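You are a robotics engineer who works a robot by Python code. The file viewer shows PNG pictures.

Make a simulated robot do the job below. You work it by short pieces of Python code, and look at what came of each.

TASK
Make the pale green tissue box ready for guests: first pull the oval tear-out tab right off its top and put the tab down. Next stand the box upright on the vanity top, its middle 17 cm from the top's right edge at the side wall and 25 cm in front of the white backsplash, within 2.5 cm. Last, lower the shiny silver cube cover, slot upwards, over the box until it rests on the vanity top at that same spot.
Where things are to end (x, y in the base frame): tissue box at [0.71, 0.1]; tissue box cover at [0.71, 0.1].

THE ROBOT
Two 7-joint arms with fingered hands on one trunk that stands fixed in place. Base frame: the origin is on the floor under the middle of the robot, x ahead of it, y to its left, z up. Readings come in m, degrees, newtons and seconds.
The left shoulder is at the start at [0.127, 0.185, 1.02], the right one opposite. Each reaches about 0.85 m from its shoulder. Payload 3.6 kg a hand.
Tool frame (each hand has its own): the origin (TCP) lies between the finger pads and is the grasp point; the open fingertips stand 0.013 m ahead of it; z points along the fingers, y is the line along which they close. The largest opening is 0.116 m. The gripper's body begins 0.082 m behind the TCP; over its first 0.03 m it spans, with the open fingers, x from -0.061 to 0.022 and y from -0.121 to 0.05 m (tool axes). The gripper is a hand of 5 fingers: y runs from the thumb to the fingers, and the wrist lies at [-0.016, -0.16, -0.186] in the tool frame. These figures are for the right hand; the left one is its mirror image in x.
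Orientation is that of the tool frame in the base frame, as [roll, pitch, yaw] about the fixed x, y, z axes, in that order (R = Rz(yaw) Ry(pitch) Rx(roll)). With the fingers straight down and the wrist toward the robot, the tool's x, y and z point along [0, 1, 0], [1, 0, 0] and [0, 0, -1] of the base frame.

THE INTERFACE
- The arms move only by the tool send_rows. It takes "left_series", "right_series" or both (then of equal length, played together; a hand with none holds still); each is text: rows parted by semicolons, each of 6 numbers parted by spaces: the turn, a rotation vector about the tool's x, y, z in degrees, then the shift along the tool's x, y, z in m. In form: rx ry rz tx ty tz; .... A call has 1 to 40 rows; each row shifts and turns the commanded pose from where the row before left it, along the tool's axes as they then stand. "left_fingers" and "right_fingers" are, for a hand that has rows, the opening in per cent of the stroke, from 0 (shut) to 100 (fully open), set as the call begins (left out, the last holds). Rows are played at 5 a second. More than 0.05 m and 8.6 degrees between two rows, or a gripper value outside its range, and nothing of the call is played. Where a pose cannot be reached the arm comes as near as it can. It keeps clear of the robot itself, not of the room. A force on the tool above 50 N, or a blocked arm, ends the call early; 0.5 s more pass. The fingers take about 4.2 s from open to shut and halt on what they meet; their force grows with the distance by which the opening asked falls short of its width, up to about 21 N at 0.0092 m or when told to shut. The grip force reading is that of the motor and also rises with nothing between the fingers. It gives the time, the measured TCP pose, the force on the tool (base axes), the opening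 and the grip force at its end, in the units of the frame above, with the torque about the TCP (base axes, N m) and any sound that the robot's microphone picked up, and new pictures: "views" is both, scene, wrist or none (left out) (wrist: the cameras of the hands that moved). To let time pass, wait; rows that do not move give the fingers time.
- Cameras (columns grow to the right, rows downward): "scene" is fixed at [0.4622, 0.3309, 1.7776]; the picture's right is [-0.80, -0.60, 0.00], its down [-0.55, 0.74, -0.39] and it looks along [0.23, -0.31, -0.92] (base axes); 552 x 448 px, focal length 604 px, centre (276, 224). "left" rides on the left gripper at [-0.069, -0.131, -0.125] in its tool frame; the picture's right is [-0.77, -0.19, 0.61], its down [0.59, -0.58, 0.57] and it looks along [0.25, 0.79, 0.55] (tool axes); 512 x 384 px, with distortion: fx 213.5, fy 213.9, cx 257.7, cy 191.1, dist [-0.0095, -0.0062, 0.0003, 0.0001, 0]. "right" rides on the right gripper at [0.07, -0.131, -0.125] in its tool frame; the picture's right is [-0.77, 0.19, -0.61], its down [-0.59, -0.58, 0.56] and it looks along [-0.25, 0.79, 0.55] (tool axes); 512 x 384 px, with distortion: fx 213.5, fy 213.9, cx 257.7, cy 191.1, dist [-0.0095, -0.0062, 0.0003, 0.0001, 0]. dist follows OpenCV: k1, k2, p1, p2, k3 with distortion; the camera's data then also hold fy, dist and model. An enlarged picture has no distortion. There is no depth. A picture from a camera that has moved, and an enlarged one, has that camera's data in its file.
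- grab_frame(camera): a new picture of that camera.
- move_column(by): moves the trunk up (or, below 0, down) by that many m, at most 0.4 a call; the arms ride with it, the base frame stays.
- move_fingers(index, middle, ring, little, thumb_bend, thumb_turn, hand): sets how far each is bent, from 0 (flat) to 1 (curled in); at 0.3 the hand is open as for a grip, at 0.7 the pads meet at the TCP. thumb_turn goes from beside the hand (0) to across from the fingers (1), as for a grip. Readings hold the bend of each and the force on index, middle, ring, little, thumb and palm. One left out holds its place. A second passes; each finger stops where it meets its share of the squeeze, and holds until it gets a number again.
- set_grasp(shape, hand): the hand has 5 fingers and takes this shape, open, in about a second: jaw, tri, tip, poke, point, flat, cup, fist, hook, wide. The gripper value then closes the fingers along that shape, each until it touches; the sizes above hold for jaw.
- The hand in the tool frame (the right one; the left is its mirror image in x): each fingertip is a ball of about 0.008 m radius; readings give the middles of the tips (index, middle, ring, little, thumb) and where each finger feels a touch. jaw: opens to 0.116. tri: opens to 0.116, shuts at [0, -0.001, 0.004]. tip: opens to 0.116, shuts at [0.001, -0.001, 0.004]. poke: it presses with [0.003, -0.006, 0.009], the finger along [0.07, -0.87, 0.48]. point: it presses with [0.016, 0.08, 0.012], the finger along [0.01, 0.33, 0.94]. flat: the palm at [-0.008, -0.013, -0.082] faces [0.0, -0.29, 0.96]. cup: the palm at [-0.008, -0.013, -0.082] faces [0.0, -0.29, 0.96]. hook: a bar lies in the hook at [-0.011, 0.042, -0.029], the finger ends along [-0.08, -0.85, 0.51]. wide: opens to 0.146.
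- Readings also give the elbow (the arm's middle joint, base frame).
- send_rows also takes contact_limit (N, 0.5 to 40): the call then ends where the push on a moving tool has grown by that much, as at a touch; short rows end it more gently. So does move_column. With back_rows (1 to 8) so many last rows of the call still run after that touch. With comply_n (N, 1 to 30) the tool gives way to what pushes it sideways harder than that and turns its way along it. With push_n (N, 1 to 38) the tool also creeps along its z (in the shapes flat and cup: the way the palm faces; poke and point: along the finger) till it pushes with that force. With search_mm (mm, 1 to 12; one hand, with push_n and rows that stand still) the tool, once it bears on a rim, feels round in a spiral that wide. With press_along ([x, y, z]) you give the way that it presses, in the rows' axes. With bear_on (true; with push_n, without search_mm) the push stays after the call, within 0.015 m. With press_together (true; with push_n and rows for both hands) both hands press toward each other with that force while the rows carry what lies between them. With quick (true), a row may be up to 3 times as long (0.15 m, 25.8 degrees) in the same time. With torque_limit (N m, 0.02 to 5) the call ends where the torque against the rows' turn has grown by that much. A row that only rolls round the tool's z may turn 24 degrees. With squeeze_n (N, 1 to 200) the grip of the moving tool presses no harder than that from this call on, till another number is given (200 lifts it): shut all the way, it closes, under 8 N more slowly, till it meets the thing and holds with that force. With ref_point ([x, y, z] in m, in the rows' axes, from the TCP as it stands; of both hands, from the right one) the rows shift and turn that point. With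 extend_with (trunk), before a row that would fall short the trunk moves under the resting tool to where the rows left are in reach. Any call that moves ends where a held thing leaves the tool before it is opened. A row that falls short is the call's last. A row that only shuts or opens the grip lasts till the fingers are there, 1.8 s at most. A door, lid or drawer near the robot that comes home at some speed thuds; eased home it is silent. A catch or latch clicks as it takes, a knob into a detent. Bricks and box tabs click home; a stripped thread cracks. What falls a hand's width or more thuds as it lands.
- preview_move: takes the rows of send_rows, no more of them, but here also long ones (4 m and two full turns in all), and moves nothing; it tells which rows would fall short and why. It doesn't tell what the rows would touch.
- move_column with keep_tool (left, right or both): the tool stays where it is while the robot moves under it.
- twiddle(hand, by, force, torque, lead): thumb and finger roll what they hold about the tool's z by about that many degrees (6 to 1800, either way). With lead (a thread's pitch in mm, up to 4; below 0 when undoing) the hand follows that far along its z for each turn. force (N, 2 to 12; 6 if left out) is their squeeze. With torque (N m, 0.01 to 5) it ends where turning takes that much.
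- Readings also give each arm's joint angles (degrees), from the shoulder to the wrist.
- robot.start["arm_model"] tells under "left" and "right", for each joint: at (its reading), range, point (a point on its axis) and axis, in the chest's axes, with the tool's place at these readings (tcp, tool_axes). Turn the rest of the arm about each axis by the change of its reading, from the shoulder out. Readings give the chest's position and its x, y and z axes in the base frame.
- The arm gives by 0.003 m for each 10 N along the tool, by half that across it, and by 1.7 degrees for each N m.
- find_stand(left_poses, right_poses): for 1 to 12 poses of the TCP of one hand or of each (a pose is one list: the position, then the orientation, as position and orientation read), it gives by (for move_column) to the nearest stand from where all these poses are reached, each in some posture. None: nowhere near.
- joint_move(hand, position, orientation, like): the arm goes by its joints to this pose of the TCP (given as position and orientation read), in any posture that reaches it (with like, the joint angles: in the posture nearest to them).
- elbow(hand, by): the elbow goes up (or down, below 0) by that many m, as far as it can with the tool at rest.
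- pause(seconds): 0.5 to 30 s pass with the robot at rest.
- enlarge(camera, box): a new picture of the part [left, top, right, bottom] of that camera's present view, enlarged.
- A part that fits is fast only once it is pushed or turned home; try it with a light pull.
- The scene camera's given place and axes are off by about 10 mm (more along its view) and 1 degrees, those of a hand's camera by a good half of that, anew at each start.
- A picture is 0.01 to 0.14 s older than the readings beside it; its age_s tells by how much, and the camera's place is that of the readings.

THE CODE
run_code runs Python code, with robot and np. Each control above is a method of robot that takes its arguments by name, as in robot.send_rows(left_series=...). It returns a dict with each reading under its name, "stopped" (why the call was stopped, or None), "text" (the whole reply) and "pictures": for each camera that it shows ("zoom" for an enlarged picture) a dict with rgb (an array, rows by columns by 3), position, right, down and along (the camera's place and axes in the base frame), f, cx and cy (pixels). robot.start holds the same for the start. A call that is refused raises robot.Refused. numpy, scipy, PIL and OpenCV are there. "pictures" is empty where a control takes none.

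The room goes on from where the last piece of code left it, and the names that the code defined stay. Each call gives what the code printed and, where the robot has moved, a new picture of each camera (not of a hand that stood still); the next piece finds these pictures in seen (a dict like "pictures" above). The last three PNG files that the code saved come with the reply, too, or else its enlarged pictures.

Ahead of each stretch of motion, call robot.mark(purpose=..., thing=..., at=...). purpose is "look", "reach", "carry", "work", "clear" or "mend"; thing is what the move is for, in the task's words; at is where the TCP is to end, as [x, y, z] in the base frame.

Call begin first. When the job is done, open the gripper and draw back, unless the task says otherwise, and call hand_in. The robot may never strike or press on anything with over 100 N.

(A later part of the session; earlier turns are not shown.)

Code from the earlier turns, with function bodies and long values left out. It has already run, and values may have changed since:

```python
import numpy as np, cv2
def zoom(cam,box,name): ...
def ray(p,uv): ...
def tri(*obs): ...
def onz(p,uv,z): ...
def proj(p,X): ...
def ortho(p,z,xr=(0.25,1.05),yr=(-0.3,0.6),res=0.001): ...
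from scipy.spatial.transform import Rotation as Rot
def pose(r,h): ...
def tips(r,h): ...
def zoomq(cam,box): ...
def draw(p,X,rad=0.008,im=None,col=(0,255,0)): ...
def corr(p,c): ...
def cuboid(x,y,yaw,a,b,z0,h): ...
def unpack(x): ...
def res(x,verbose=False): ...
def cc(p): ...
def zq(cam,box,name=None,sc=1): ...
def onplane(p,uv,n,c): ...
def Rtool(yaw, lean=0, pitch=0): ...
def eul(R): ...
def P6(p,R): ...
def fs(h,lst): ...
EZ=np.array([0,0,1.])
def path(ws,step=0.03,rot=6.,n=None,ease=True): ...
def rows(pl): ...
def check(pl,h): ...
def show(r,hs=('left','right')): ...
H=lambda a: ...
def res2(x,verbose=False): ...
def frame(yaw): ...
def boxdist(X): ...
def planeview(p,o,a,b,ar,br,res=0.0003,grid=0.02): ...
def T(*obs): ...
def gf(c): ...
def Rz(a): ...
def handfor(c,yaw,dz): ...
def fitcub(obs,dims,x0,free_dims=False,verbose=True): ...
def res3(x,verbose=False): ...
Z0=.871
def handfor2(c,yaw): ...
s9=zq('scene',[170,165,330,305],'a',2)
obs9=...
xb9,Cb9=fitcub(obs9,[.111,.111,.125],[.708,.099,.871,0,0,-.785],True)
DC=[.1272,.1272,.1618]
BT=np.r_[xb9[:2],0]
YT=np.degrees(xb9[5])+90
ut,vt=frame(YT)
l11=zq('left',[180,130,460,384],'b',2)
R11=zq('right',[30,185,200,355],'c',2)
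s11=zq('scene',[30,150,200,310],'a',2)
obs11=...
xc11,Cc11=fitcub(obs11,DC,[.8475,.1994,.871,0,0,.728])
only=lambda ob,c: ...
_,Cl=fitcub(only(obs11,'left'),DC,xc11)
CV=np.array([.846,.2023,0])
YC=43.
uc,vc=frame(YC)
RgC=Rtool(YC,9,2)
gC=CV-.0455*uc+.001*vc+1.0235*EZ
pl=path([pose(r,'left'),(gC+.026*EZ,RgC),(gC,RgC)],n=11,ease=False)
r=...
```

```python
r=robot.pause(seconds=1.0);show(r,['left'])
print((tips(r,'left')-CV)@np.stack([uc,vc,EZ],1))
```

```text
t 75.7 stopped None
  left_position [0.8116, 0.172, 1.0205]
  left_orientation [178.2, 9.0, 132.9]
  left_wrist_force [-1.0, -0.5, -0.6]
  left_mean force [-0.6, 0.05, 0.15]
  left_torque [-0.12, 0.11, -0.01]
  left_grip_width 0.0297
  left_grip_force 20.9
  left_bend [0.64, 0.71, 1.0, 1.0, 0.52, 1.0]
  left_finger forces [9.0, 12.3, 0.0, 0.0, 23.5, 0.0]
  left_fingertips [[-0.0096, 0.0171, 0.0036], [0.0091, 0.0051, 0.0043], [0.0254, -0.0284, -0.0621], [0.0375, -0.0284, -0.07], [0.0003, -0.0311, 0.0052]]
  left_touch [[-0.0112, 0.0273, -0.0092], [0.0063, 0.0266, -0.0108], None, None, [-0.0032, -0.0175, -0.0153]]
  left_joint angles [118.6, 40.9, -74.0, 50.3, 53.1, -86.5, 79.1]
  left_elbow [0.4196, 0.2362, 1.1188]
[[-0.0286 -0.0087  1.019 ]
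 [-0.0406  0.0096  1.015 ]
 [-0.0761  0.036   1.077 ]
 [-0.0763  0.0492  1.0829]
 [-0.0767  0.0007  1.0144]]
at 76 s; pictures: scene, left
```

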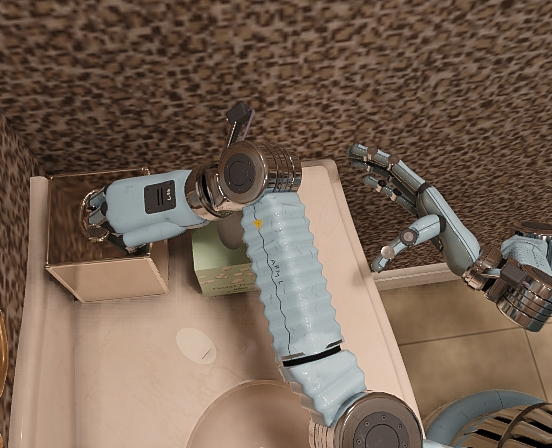

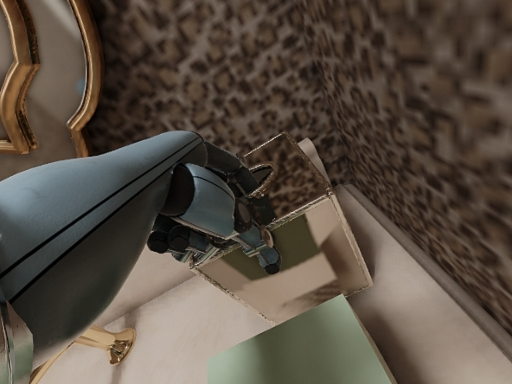

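```python
r12=r
p,R=pose(r,'left')
robot.mark(purpose='carry',thing='silver cube cover',at=[float(v) for v in p-CV+BT])
r=robot.send_rows(left_series=rows(path([(p,R),(p+.025*EZ-.002*uc,R)],n=7)));show(r,['left']);r13=r
l13=zq('left',[150,110,420,360],'b',2);R13=zq('right',[40,195,210,365],'c',2);s13=zq('scene',[30,150,200,310],'a',2)
```

```text
t 78.3 stopped None
  left_position [0.809, 0.1702, 1.0486]
  left_orientation [178.0, 9.0, 132.9]
  left_wrist_force [-1.0, 0.1, -7.1]
  left_torque [-0.17, 0.24, 0.03]
  left_grip_width 0.0295
  left_grip_force 21.2
  left_bend [0.64, 0.71, 1.0, 1.0, 0.52, 1.0]
  left_finger forces [11.8, 13.9, 0.0, 0.0, 23.3, 0.0]
  left_fingertips [[-0.0091, 0.0178, 0.0052], [0.0091, 0.0051, 0.0043], [0.0261, -0.0258, -0.0644], [0.0383, -0.0261, -0.0726], [0.0003, -0.0311, 0.0052]]
  left_touch [[-0.0105, 0.0259, -0.0075], [0.0067, 0.0261, -0.0117], None, None, [-0.0026, -0.0168, -0.0136]]
  left_joint angles [121.3, 39.9, -73.1, 46.9, 53.1, -87.5, 76.1]
  left_elbow [0.4162, 0.225, 1.1336]
at 78 s; pictures: scene, left, b.png, c.png, a.png
```

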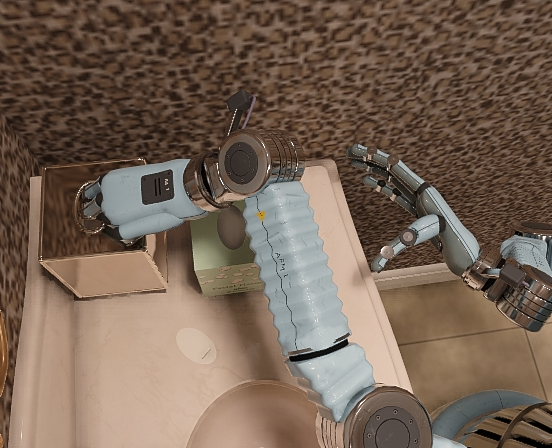

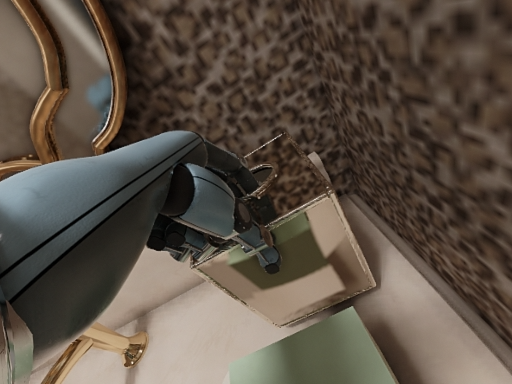

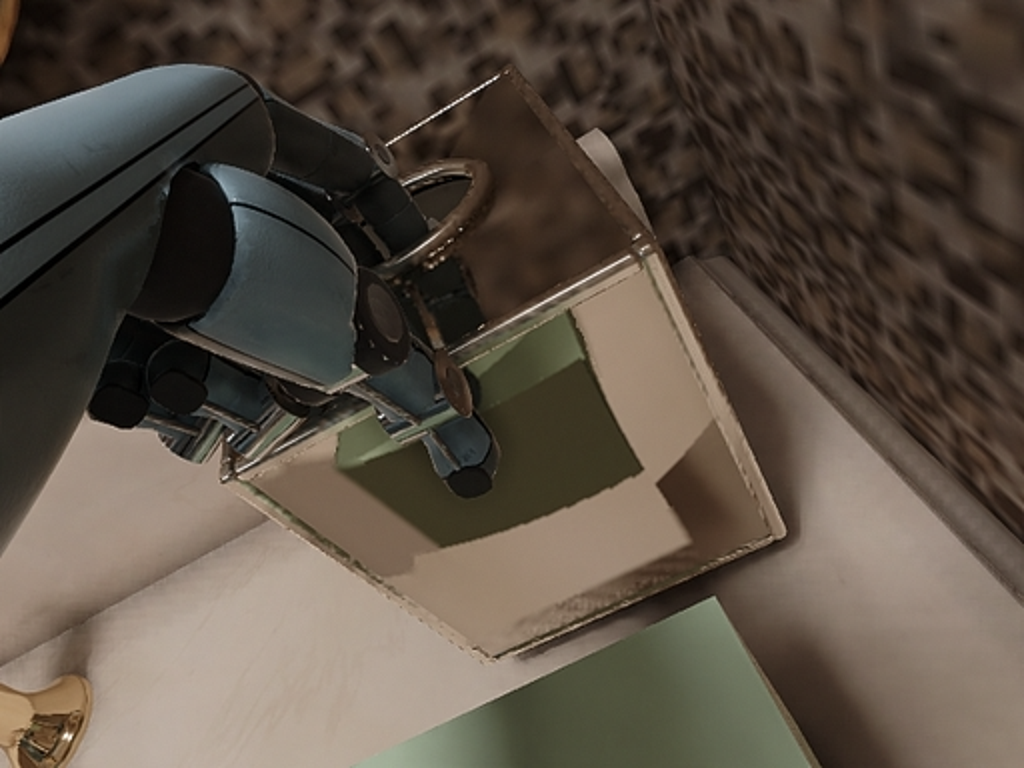

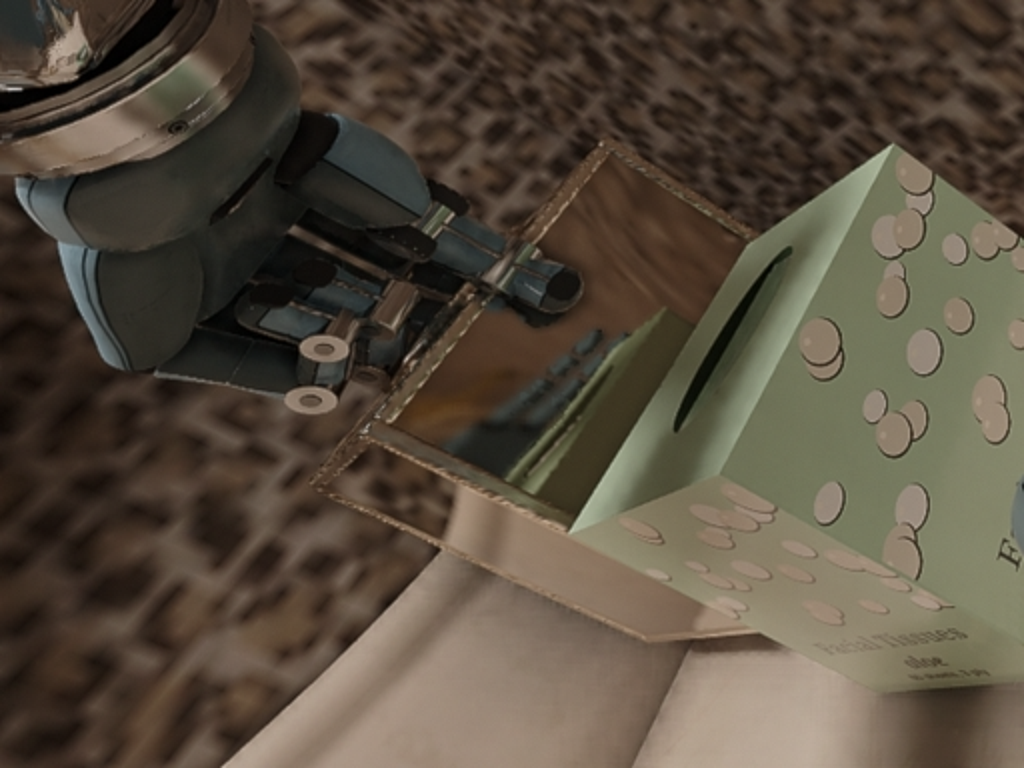

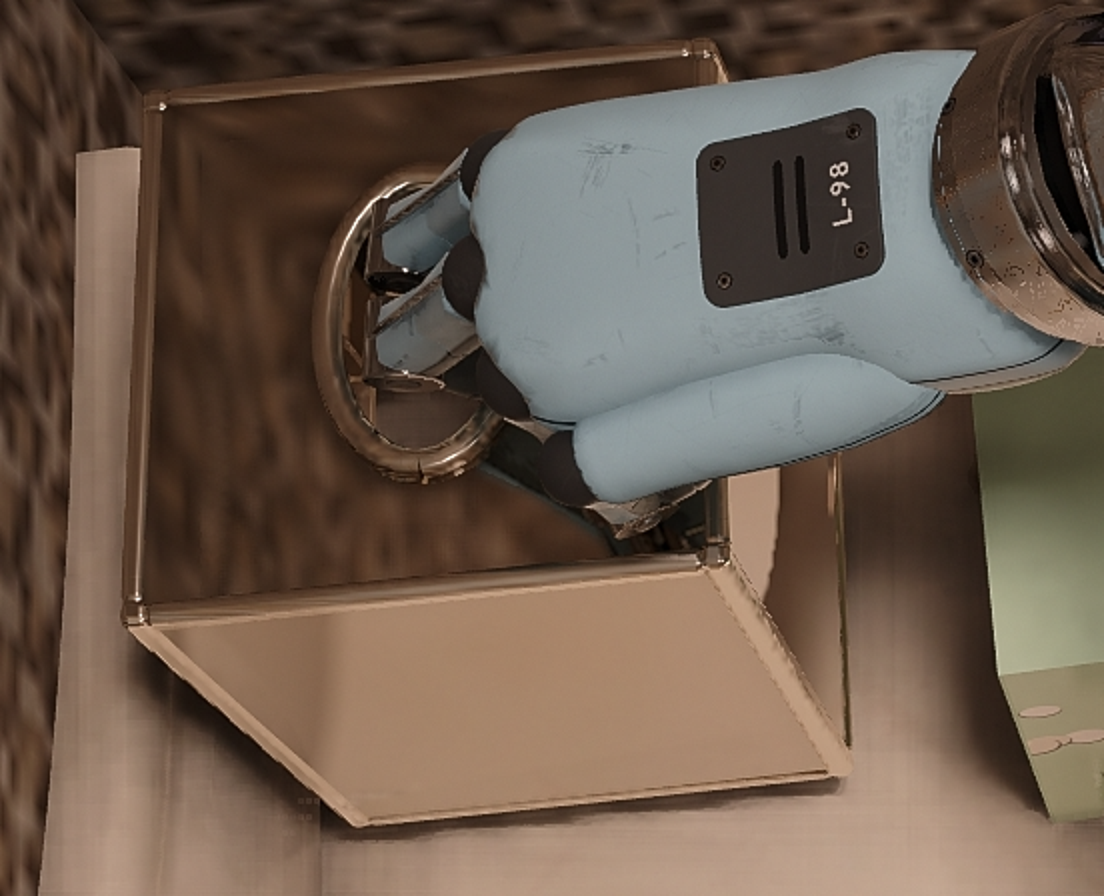

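```python
obs13={'A':[(s13,(155,102)),(l13,(509,70))],'B':[(s13,(704,50)),(l13,(644,246)),(R13,(605,148))],'C':[(s13,(716,558)),(l13,(229,473)),(R13,(372,428))],'D':[(s13,(136,615)),(R13,(317,484))],
 'Cb':[(s13,(839,767)),(l13,(488,655))],'Db':[(s13,(360,820)),(R13,(647,638))],'Bb':[(l13,(779,532))]}
xc13,Cc13=fitcub(obs13,DC,[.8475,.1994,.891,0,0,.75])
assert np.abs(np.degrees(xc13[3:5])).max()<4
def coverhand(rr,xc,c,yaw):
    p,R=pose(rr,'left');M=Rz(yaw)@Rot.from_euler('xyz',xc[3:6]).as_matrix().T
    return np.array(c)+M@(p-xc[:3]),M@R
ws=[pose(r,'left'),coverhand(r13,xc13,CV-.012*uc+.012*vc+.965*EZ,44),coverhand(r13,xc13,CV-.026*uc+.022*vc+1.018*EZ,YT),coverhand(r13,xc13,CV-.085*uc+.024*vc+1.03*EZ,YT),coverhand(r13,xc13,BT+1.016*EZ,YT)]
pl=path(ws,n=22)
p0,R0=pose(r13,'left');loc=np.array([R0.T@(Cc13[k]-p0) for k in ['Bb','Cb','Ab','Db']])
for p,R in pl: 
    W=p+loc@R.T;print(((W-BT)@ut).min().round(3),W[:,2].min().round(3),end=' | ')
    assert ((W-BT)@ut).min()>.075 or W[:,2].min()>1.012
pv=robot.preview_move(left_series=rows(pl+[coverhand(r13,xc13,BT+z*EZ,YT) for z in (.97,.92,.872)]));print(pv['text']);assert 'every row is in reach' in pv['text']
r=robot.send_rows(left_series=rows(pl));show(r,['left']);r14=r;print(pl[-1][0],eul(pl[-1][1]))
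l14=zq('left',[170,110,450,384],'b',2);R14=zq('right',[20,110,290,370],'c',2);s14=zq('scene',[120,70,340,305],'a',2)
```

```text
pos [0.8442 0.1998 0.901 ] rpy [-0.7282  0.6222 43.0891] [] rms 1.76
0.104 0.9 | 0.103 0.905 | 0.103 0.913 | 0.102 0.922 | 0.101 0.933 | 0.099 0.945 | 0.097 0.958 | 0.095 0.972 | 0.092 0.989 | 0.088 1.006 | 0.084 1.017 | 0.074 1.022 | 0.058 1.027 | 0.039 1.029 | 0.022 1.03 | 0.008 1.03 | -0.006 1.029 | -0.02 1.027 | -0.031 1.025 | -0.042 1.023 | -0.051 1.02 | -0.058 1.018 | -0.064 1.016 | every row is in reach
left fingertips at the last pose, as now bent (base frame): [[0.692, 0.071, 1.016], [0.671, 0.076, 1.014], [0.628, 0.071, 1.079], [0.618, 0.079, 1.084], [0.652, 0.044, 1.013]]
t 83.2 stopped None
  left_position [0.6716, 0.0668, 1.1632]
  left_orientation [177.1, 8.1, 134.2]
  left_wrist_force [0.1, 0.7, -7.3]
  left_torque [-0.24, 0.27, 0.0]
  left_grip_width 0.0147
  left_grip_force 20.5
  left_bend [0.64, 0.71, 1.0, 1.0, 0.49, 1.0]
  left_finger forces [10.5, 14.0, 0.0, 0.1, 22.0, 0.1]
  left_fingertips [[-0.0095, 0.0181, 0.0041], [0.0091, 0.0051, 0.0043], [0.0257, -0.0245, -0.0646], [0.0383, -0.0261, -0.0726], [0.0003, -0.0298, 0.0064]]
  left_touch [[-0.0116, 0.0279, -0.0081], [0.0071, 0.0268, -0.0111], None, None, [-0.0024, -0.017, -0.014]]
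  left_joint angles [140.0, 38.6, -77.3, 62.7, 65.8, -110.0, 88.4]
  left_elbow [0.3718, 0.1966, 1.2155]
[0.6729 0.0655 1.1631] [177.3738   8.2692 134.2487]
at 83 s; pictures: scene, left, b.png, c.png, a.png
```

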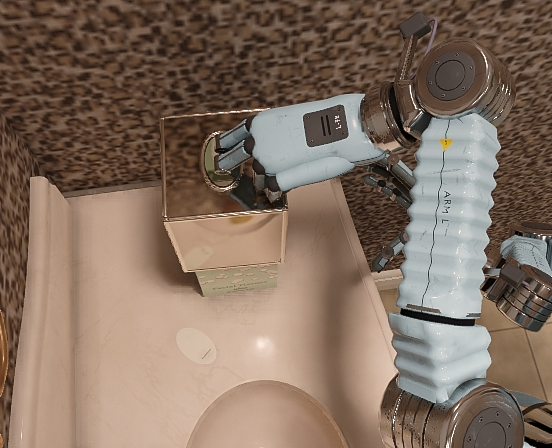

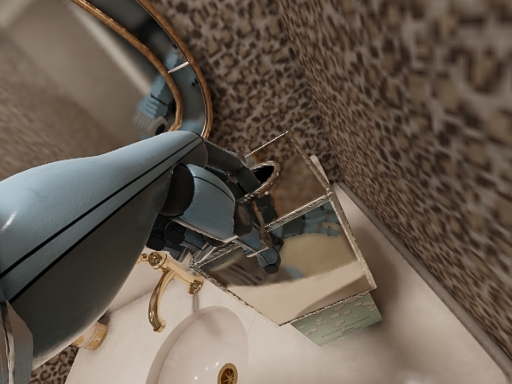

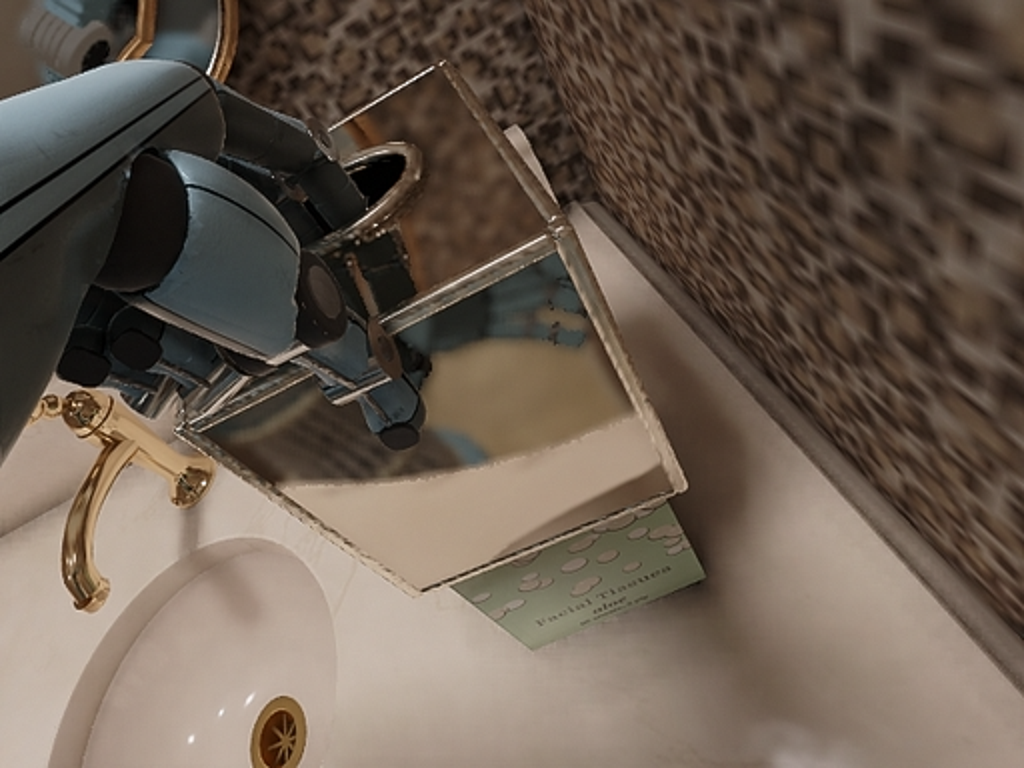

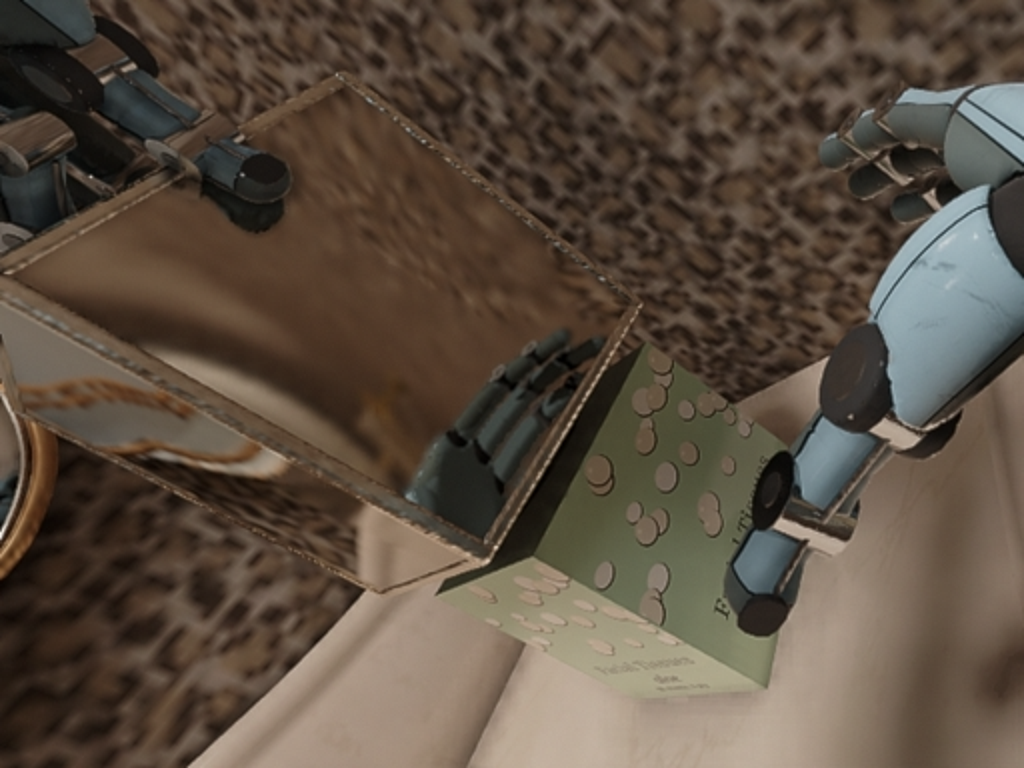

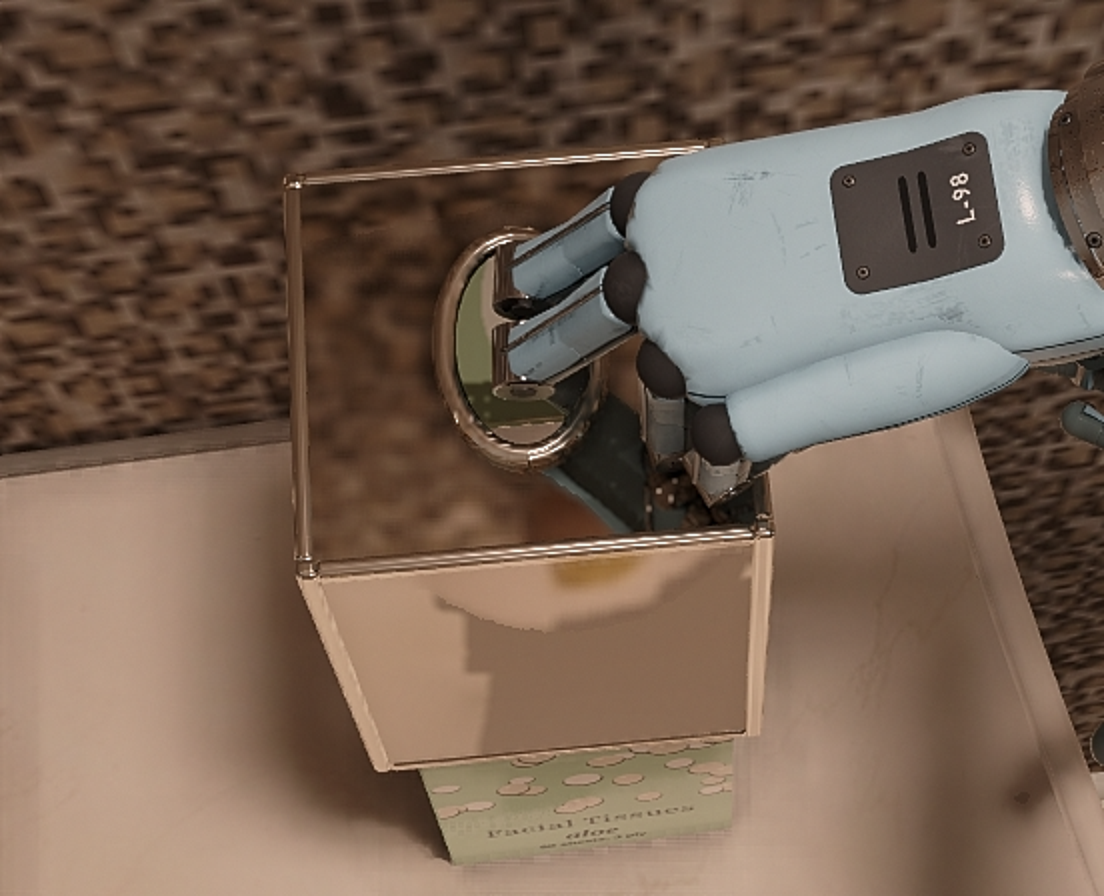

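```python
obs14={'A':[(s14,(294,184)),(l14,(444,64))],'B':[(l14,(559,224)),(R14,(342,81))],'C':[(s14,(764,529)),(l14,(182,429))],'D':[(s14,(307,570)),(R14,(19,414))],
 'Cb':[(s14,(754,732)),(l14,(417,591)),(R14,(486,555))],'Db':[(s14,(384,765)),(R14,(381,589))],'Bb':[(l14,(681,486)),(R14,(636,306))]}
xc14,Cc14=fitcub(obs14,DC,[.707,.0985,1.016,0,0,.78])
F=np.stack([ut,vt,EZ],1)
print('offset',(xc14[:3]-BT)@F,YT)
for k in ['Bb','Cb','Db']: print(k,(T(*obs14[k])[0]-BT)@F)
for k in 'ABCD': print('box',k,(T(*obs9[k][:2])[0]-BT)@F)
print('left cam box bottom',[(onz(cc(l14),H(uv),Z0)-BT)@F for uv in [(706,577),(534,650)]])
_,Cl=fitcub(only(obs14,'left'),DC,xc14);print([(Cl[k]-BT)@F for k in ['Bb','Cb']])
```

```text
pos [0.7076 0.0977 1.0149] rpy [ 0.3665 -0.2157 43.1701] [] rms 1.96
offset [-0.0001 -0.0009  1.0149] 44.53577684811737
Bb [-0.0661 -0.063   1.0138]
Cb [-0.0619  0.0639  1.0137]
Db [0.0644 0.062  1.019 ]
box A [-0.0552 -0.055   0.9989]
box B [-0.056   0.0559  0.9977]
box C [0.0548 0.0565 0.9987]
box D [ 0.0561 -0.0549  0.998 ]
left cam box bottom [array([-0.0568, -0.0575,  0.871 ]), array([-0.0576,  0.0524,  0.871 ])]
pos [0.708  0.0943 1.0143] rpy [-0.2692  0.4282 42.8715] [] rms 0.96
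[array([-0.0677, -0.0654,  1.0151]), array([-0.064 ,  0.0618,  1.0145])]
at 83 s; pictures: none, as the robot has not moved
```

```python
ch=lambda z:coverhand(r14,xc14,BT+z*EZ,YT)
pl=path([pose(r,'left'),ch(1.004)],n=3,ease=False)+[ch(z) for z in np.r_[np.arange(.999,.880,-.005),np.arange(.881,.865,-.003)]]
print(len(pl))
robot.mark(purpose='carry',thing='silver cube cover',at=[float(v) for v in ch(.872)[0]])
r=robot.send_rows(left_series=rows(pl),contact_limit=4.5);show(r,['left']);print(ch(.872)[0]);r15=r
l15=zq('left',[170,110,450,384],'b',2);R15=zq('right',[70,170,300,384],'c',2);s15=zq('scene',[140,130,340,315],'a',2)
```

```text
34
t 85.0 stopped stopped in row 6 (left hand): the force on the tool changed by as much as was asked; the commanded pose now lies on the row's line, as far along as the tool got
  left_position [0.6721, 0.0671, 1.1451]
  left_orientation [177.4, 8.2, 135.6]
  left_wrist_force [-0.1, 0.5, -5.1]
  left_torque [-0.13, 0.35, 0.0]
  left_grip_width 0.0006
  left_grip_force 21.1
  left_bend [0.7, 0.72, 1.0, 1.0, 0.66, 1.0]
  left_finger forces [12.8, 17.6, 4.5, 0.0, 30.6, 0.0]
  left_fingertips [[-0.0097, 0.008, 0.0058], [0.0078, 0.0003, 0.0034], [0.0257, -0.0245, -0.0646], [0.0383, -0.0261, -0.0726], [0.0018, -0.026, 0.006]]
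  left_touch [[-0.015, 0.023, -0.0119], [0.0019, 0.0252, -0.0138], [0.0321, 0.0067, -0.0253], None, [-0.0017, -0.0199, -0.0147]]
  left_joint angles [141.8, 39.8, -84.8, 65.8, 72.0, -106.7, 93.5]
  left_elbow [0.3692, 0.1983, 1.2277]
  stopped in row 6 (left hand) the force on the tool changed by as much as was asked; the commanded pose now lies on the row's line, as far along as the tool got
[0.6716 0.0678 1.0204]
at 85 s; pictures: scene, left, b.png, c.png, a.png
```

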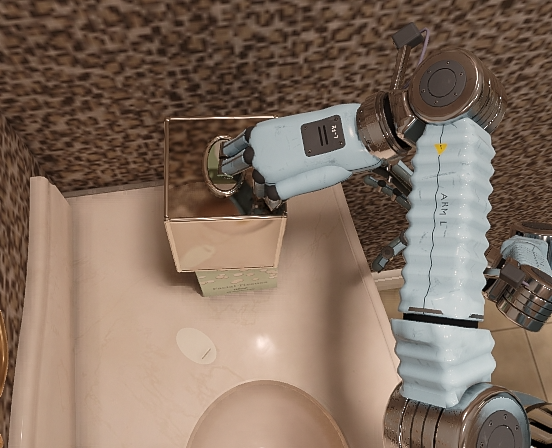

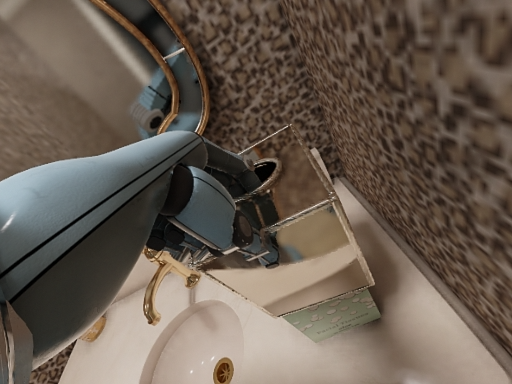

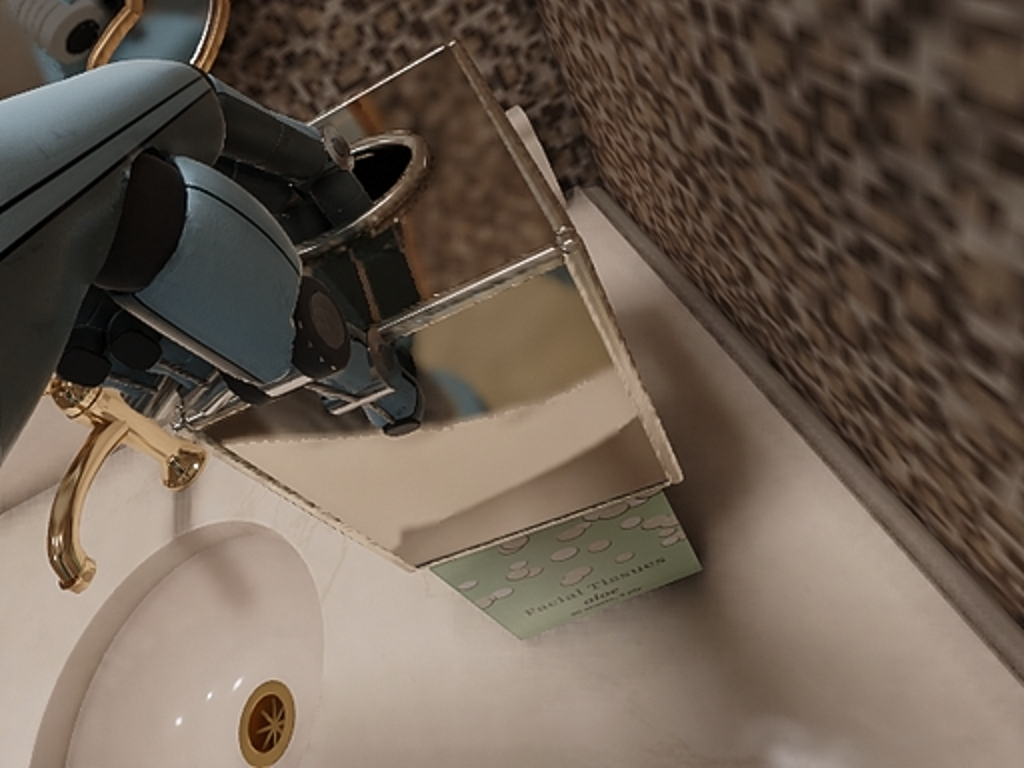

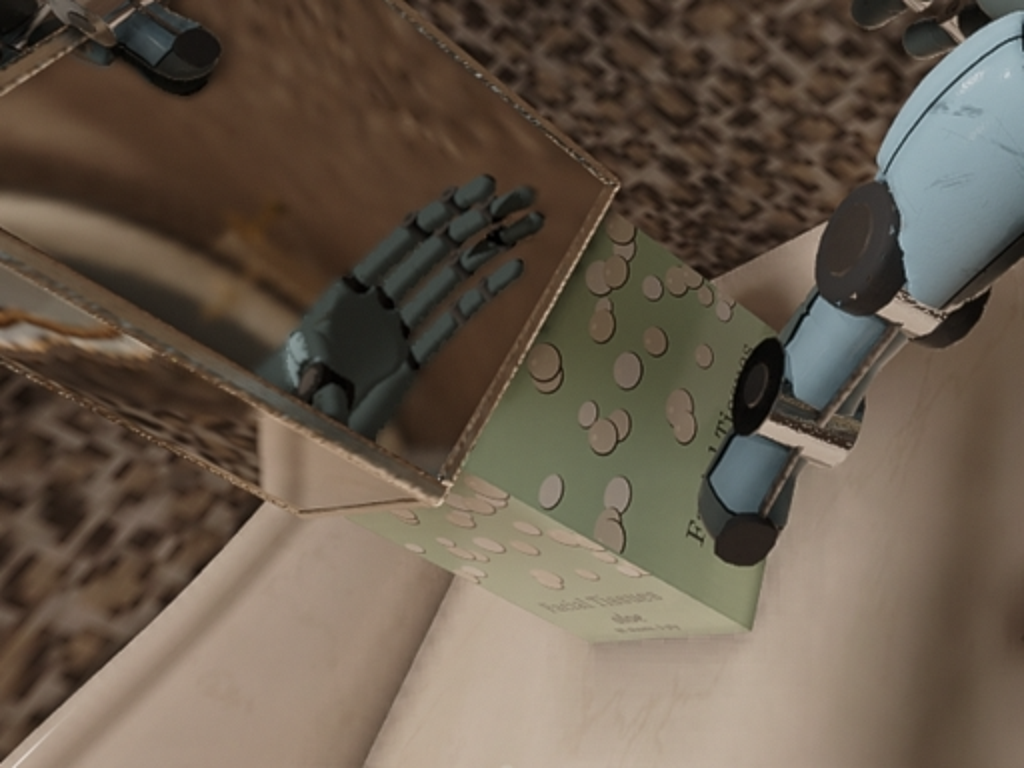

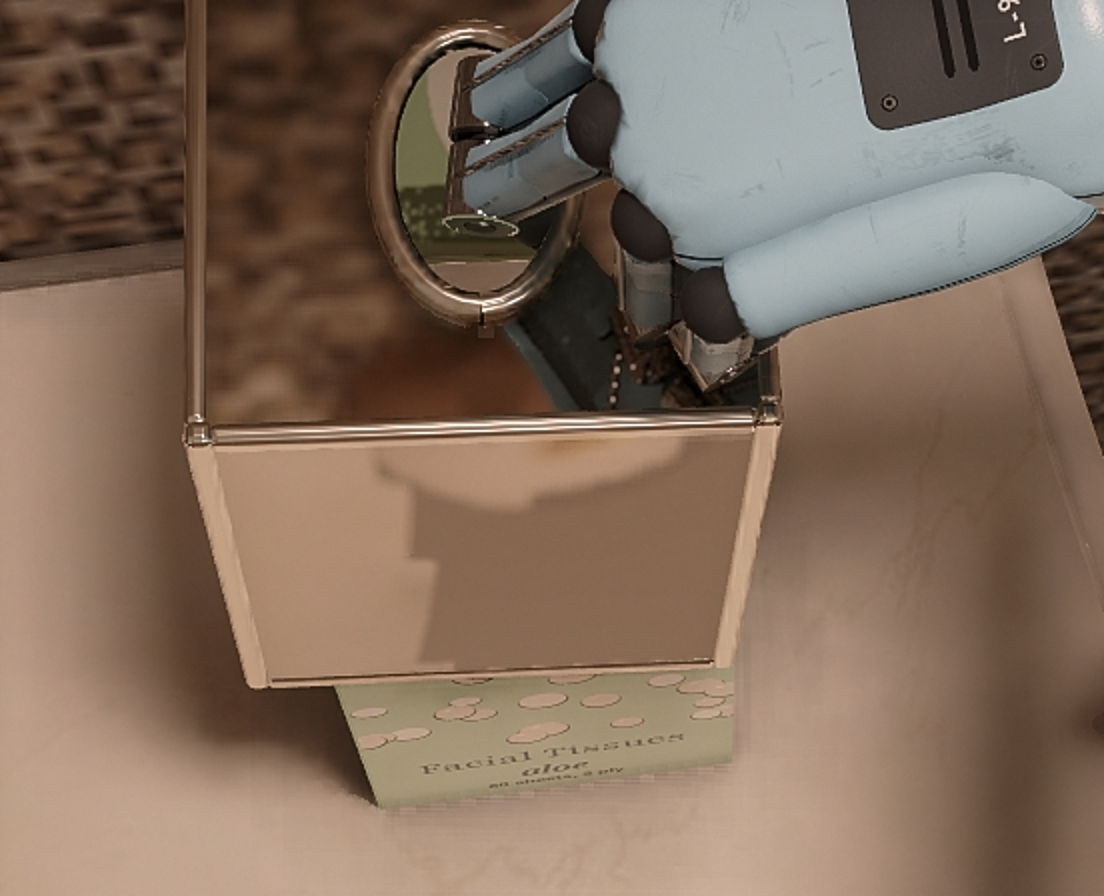

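```python
obs15={'A':[(l15,(451,45))],'B':[(l15,(568,238))],'C':[(s15,(768,415)),(l15,(183,423))],'D':[(s15,(198,436))],
 'Cb':[(s15,(726,662)),(l15,(412,567)),(R15,(438,494))],'Db':[(s15,(257,681)),(R15,(303,514))],'Bb':[(l15,(676,478)),(R15,(615,185))]}
xc15,Cc15=fitcub(obs15,DC,xc14)
print('offset',(xc15[:3]-BT)@F)
for k in ['Ab','Bb','Cb','Db']: print(k,(Cc15[k]-BT)@F)
for k in ['Bb','Cb','Db']: print(k,(T(*obs15[k])[0]-BT)@F)
print('box',[(onz(cc(s15),H(uv),Z0)-BT)@F for uv in [(732,760),(380,808)]],(onz(cc(s9),H((724,780)),Z0)-BT)@F)
ch=lambda z:coverhand(r15,xc15,BT+z*EZ,YT)
print(ch(1.008)[0],eul(ch(1.008)[1]))
print(robot.preview_move(left_series=rows([pose(r,'left'),ch(1.01),ch(.97),ch(.92),ch(.87)]))['text'])
```

```text
pos [0.7143 0.1016 1.0028] rpy [ 0.4227 -3.2261 41.2523] [] rms 1.29
offset [ 0.0074 -0.0029  1.0028]
Ab [ 0.0671 -0.07    1.0059]
Bb [-0.0597 -0.0627  0.9987]
Cb [-0.0524  0.0643  0.9997]
Db [0.0744 0.057  1.0068]
Bb [-0.0605 -0.063   0.9982]
Cb [-0.0523  0.064   0.9987]
Db [0.0745 0.0575 1.0077]
box [array([-0.0568,  0.054 ,  0.871 ]), array([0.055 , 0.0548, 0.871 ])] [-0.0563  0.0539  0.871 ]
[0.6719 0.0681 1.1531] [-179.3163    8.3638  139.3447]
every row is in reach
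left fingertips at the last pose, as now bent (base frame): [[0.686, 0.066, 1.012], [0.668, 0.072, 1.01], [0.63, 0.072, 1.076], [0.619, 0.079, 1.081], [0.656, 0.047, 1.009]]
at 85 s; pictures: scene
```

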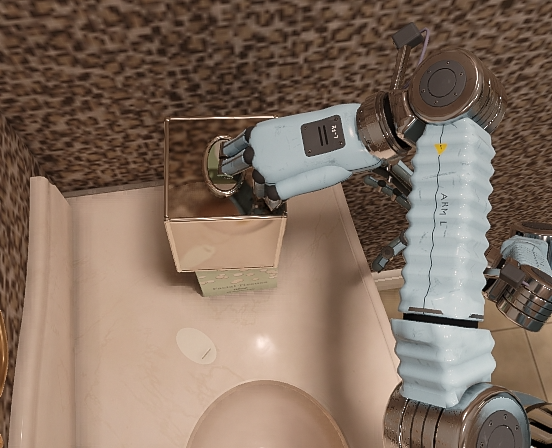

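```python
p,R=pose(r,'left')
robot.mark(purpose='mend',thing='silver cube cover',at=[float(v) for v in ch(1.008)[0]])
r=robot.send_rows(left_series=rows([(p,R)]+path([(p+.004*EZ,R),ch(1.008)],n=4,ease=False)));show(r,['left']);r16=r
l16=zq('left',[170,110,450,384],'b',2);R16=zq('right',[70,170,300,384],'c',2);s16=zq('scene',[130,95,340,305],'a',2)
```

```text
t 86.3 stopped None
  left_position [0.6737, 0.0676, 1.1532]
  left_orientation [-179.0, 8.8, 139.2]
  left_wrist_force [-0.4, -0.5, -7.3]
  left_torque [-0.2, 0.28, 0.0]
  left_grip_width 0.0011
  left_grip_force 20.7
  left_bend [0.7, 0.72, 1.0, 1.0, 0.65, 1.0]
  left_finger forces [11.4, 14.9, 3.0, 0.0, 27.0, 0.0]
  left_fingertips [[-0.0097, 0.008, 0.0058], [0.0094, -0.001, 0.0042], [0.0257, -0.0245, -0.0646], [0.0383, -0.0261, -0.0726], [-0.0011, -0.0257, 0.0068]]
  left_touch [[-0.0145, 0.0243, -0.0137], [0.0034, 0.0244, -0.0153], [0.0318, 0.0051, -0.0254], None, [-0.0001, -0.0203, 0.0054]]
  left_joint angles [142.3, 37.3, -84.0, 58.3, 73.3, -108.4, 92.0]
  left_elbow [0.3705, 0.1856, 1.2294]
at 86 s; pictures: scene, left, b.png, c.png, a.png
```

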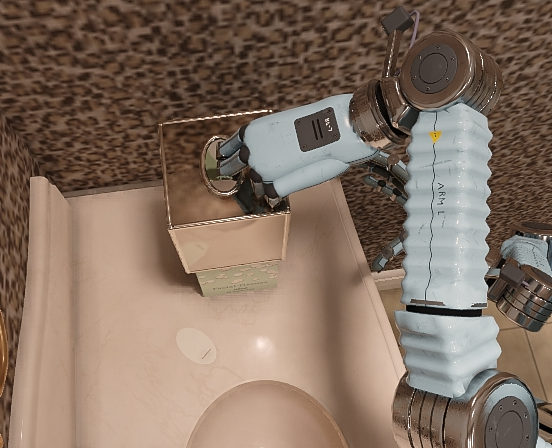

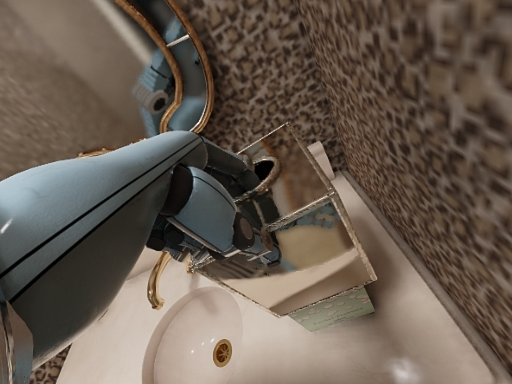

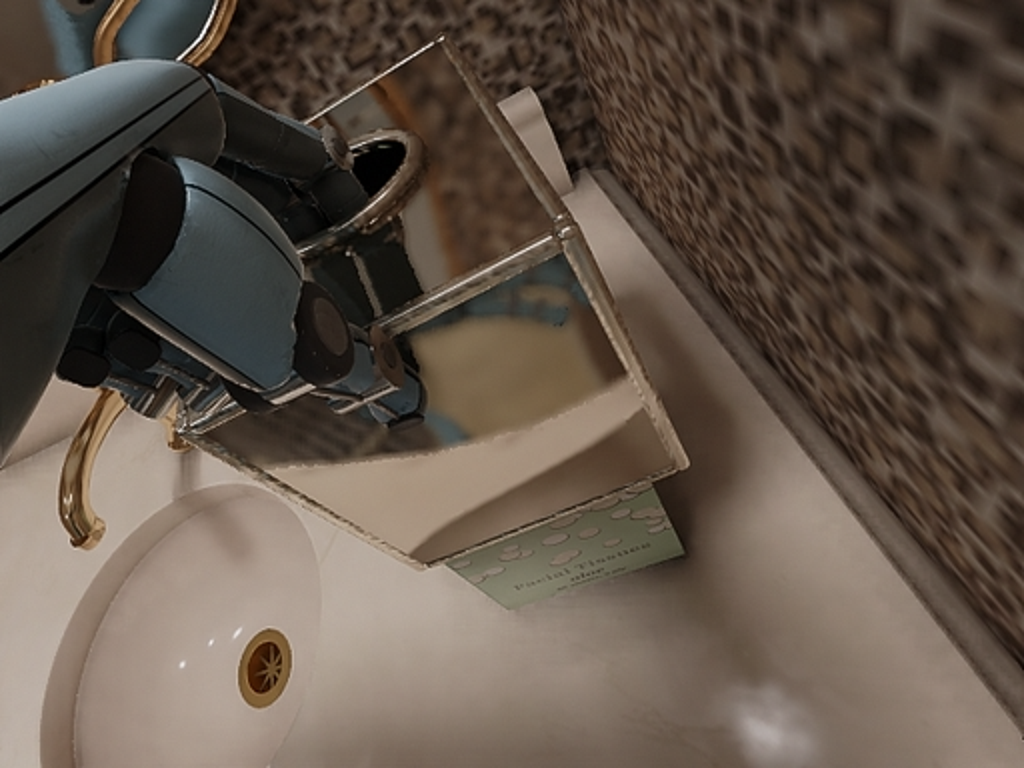

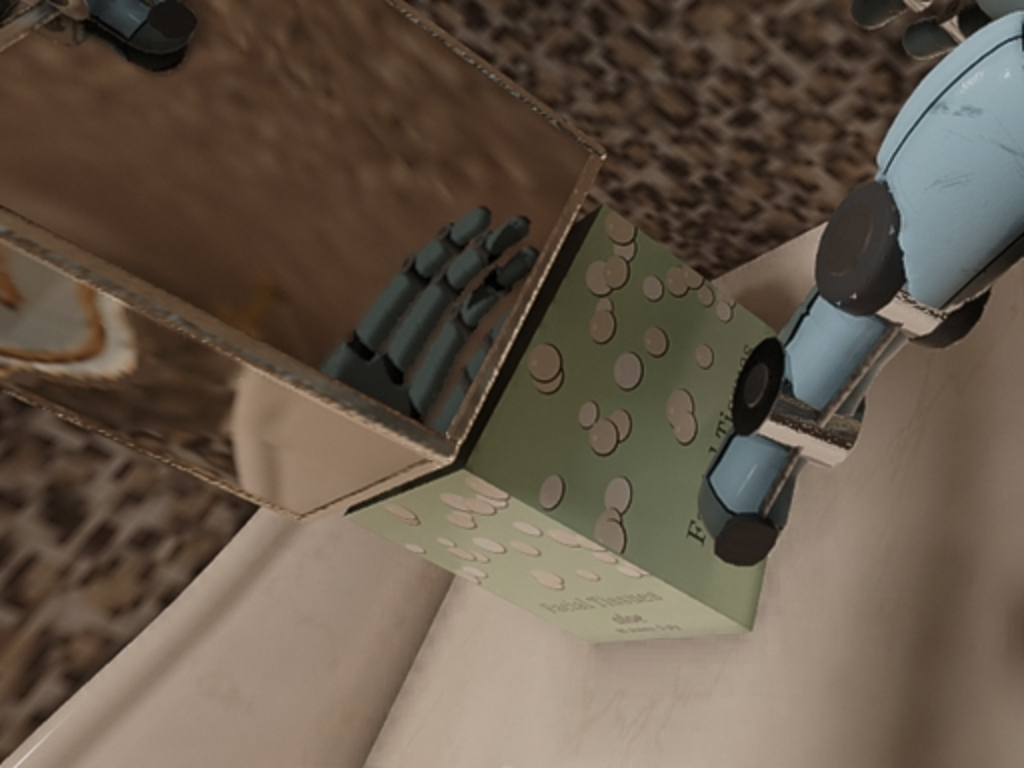

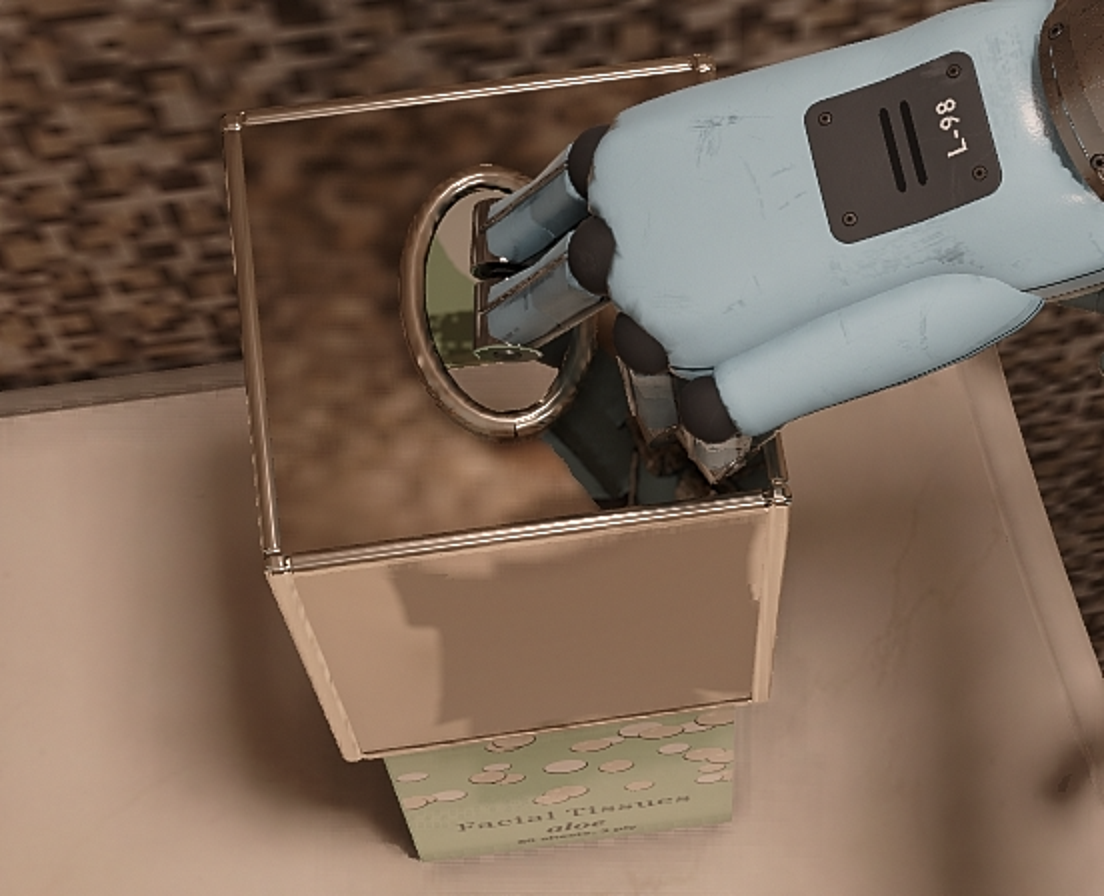

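```python
obs16={'A':[(s16,(232,122)),(l16,(444,39))],'B':[(s16,(701,64)),(l16,(565,227))],'C':[(s16,(778,495)),(l16,(185,431))],'D':[(s16,(277,564))],
 'Cb':[(s16,(761,697)),(l16,(421,565)),(R16,(449,452))],'Db':[(s16,(351,755)),(R16,(304,516))],'Bb':[(l16,(683,464)),(R16,(601,155))]}
xc16,Cc16=fitcub(obs16,DC,xc14)
print('offset',(xc16[:3]-BT)@F)
for k in ['Ab','Bb','Cb','Db']: print(k,(Cc16[k]-BT)@F)
assert np.linalg.norm((xc16[:3]-BT)[:2])<.006
ch=lambda z:coverhand(r16,xc16,BT+z*EZ,YT)
pl=path([pose(r,'left'),ch(1.005)],n=3,ease=False)+[ch(z) for z in np.r_[1.002,np.arange(.999,.880,-.005),np.arange(.881,.865,-.003)]]
robot.mark(purpose='carry',thing='silver cube cover',at=[float(v) for v in ch(.872)[0]])
r=robot.send_rows(left_series=rows(pl),contact_limit=4.5);show(r,['left']);print(ch(.872)[0]);r17=r
l17=zq('left',[170,110,450,384],'b',2);R17=zq('right',[70,170,300,384],'c',2);s17=zq('scene',[140,130,340,315],'a',2)
```

```text
pos [0.7112 0.0954 1.0094] rpy [-1.8778 -0.4643 45.8483] [] rms 1.12
offset [ 0.0007 -0.005   1.0094]
Ab [ 0.0657 -0.0671  1.012 ]
Bb [-0.0614 -0.07    1.0109]
Cb [-0.0643  0.0571  1.0068]
Db [0.0629 0.06   1.0078]
t 93.5 stopped stopped in row 33 (left hand): the force on the tool changed by as much as was asked; the commanded pose now lies on the row's line, as far along as the tool got
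  left_position [0.6721, 0.0702, 1.0173]
  left_orientation [-178.8, 6.7, 138.2]
  left_wrist_force [0.9, -0.7, -5.9]
  left_torque [-0.21, 0.26, -0.02]
  left_grip_width 0.0011
  left_grip_force 20.9
  left_bend [0.69, 0.72, 1.0, 1.0, 0.66, 1.0]
  left_finger forces [10.9, 18.2, 3.9, 0.0, 28.1, 0.0]
  left_fingertips [[-0.0093, 0.0082, 0.0048], [0.0089, 0.0004, 0.0051], [0.0257, -0.0245, -0.0646], [0.0383, -0.0261, -0.0726], [-0.0011, -0.0257, 0.0068]]
  left_touch [[-0.0153, 0.0232, -0.0122], [0.0017, 0.0241, -0.0154], [0.0325, 0.0056, -0.025], None, [-0.001, -0.0189, 0.0048]]
  left_joint angles [133.1, 43.0, -89.8, 81.3, 74.8, -102.4, 110.0]
  left_elbow [0.3918, 0.2292, 1.1885]
  stopped in row 33 (left hand) the force on the tool changed by as much as was asked; the commanded pose now lies on the row's line, as far along as the tool got
[0.6732 0.069  1.0164]
at 94 s; pictures: scene, left, b.png, c.png, a.png
```

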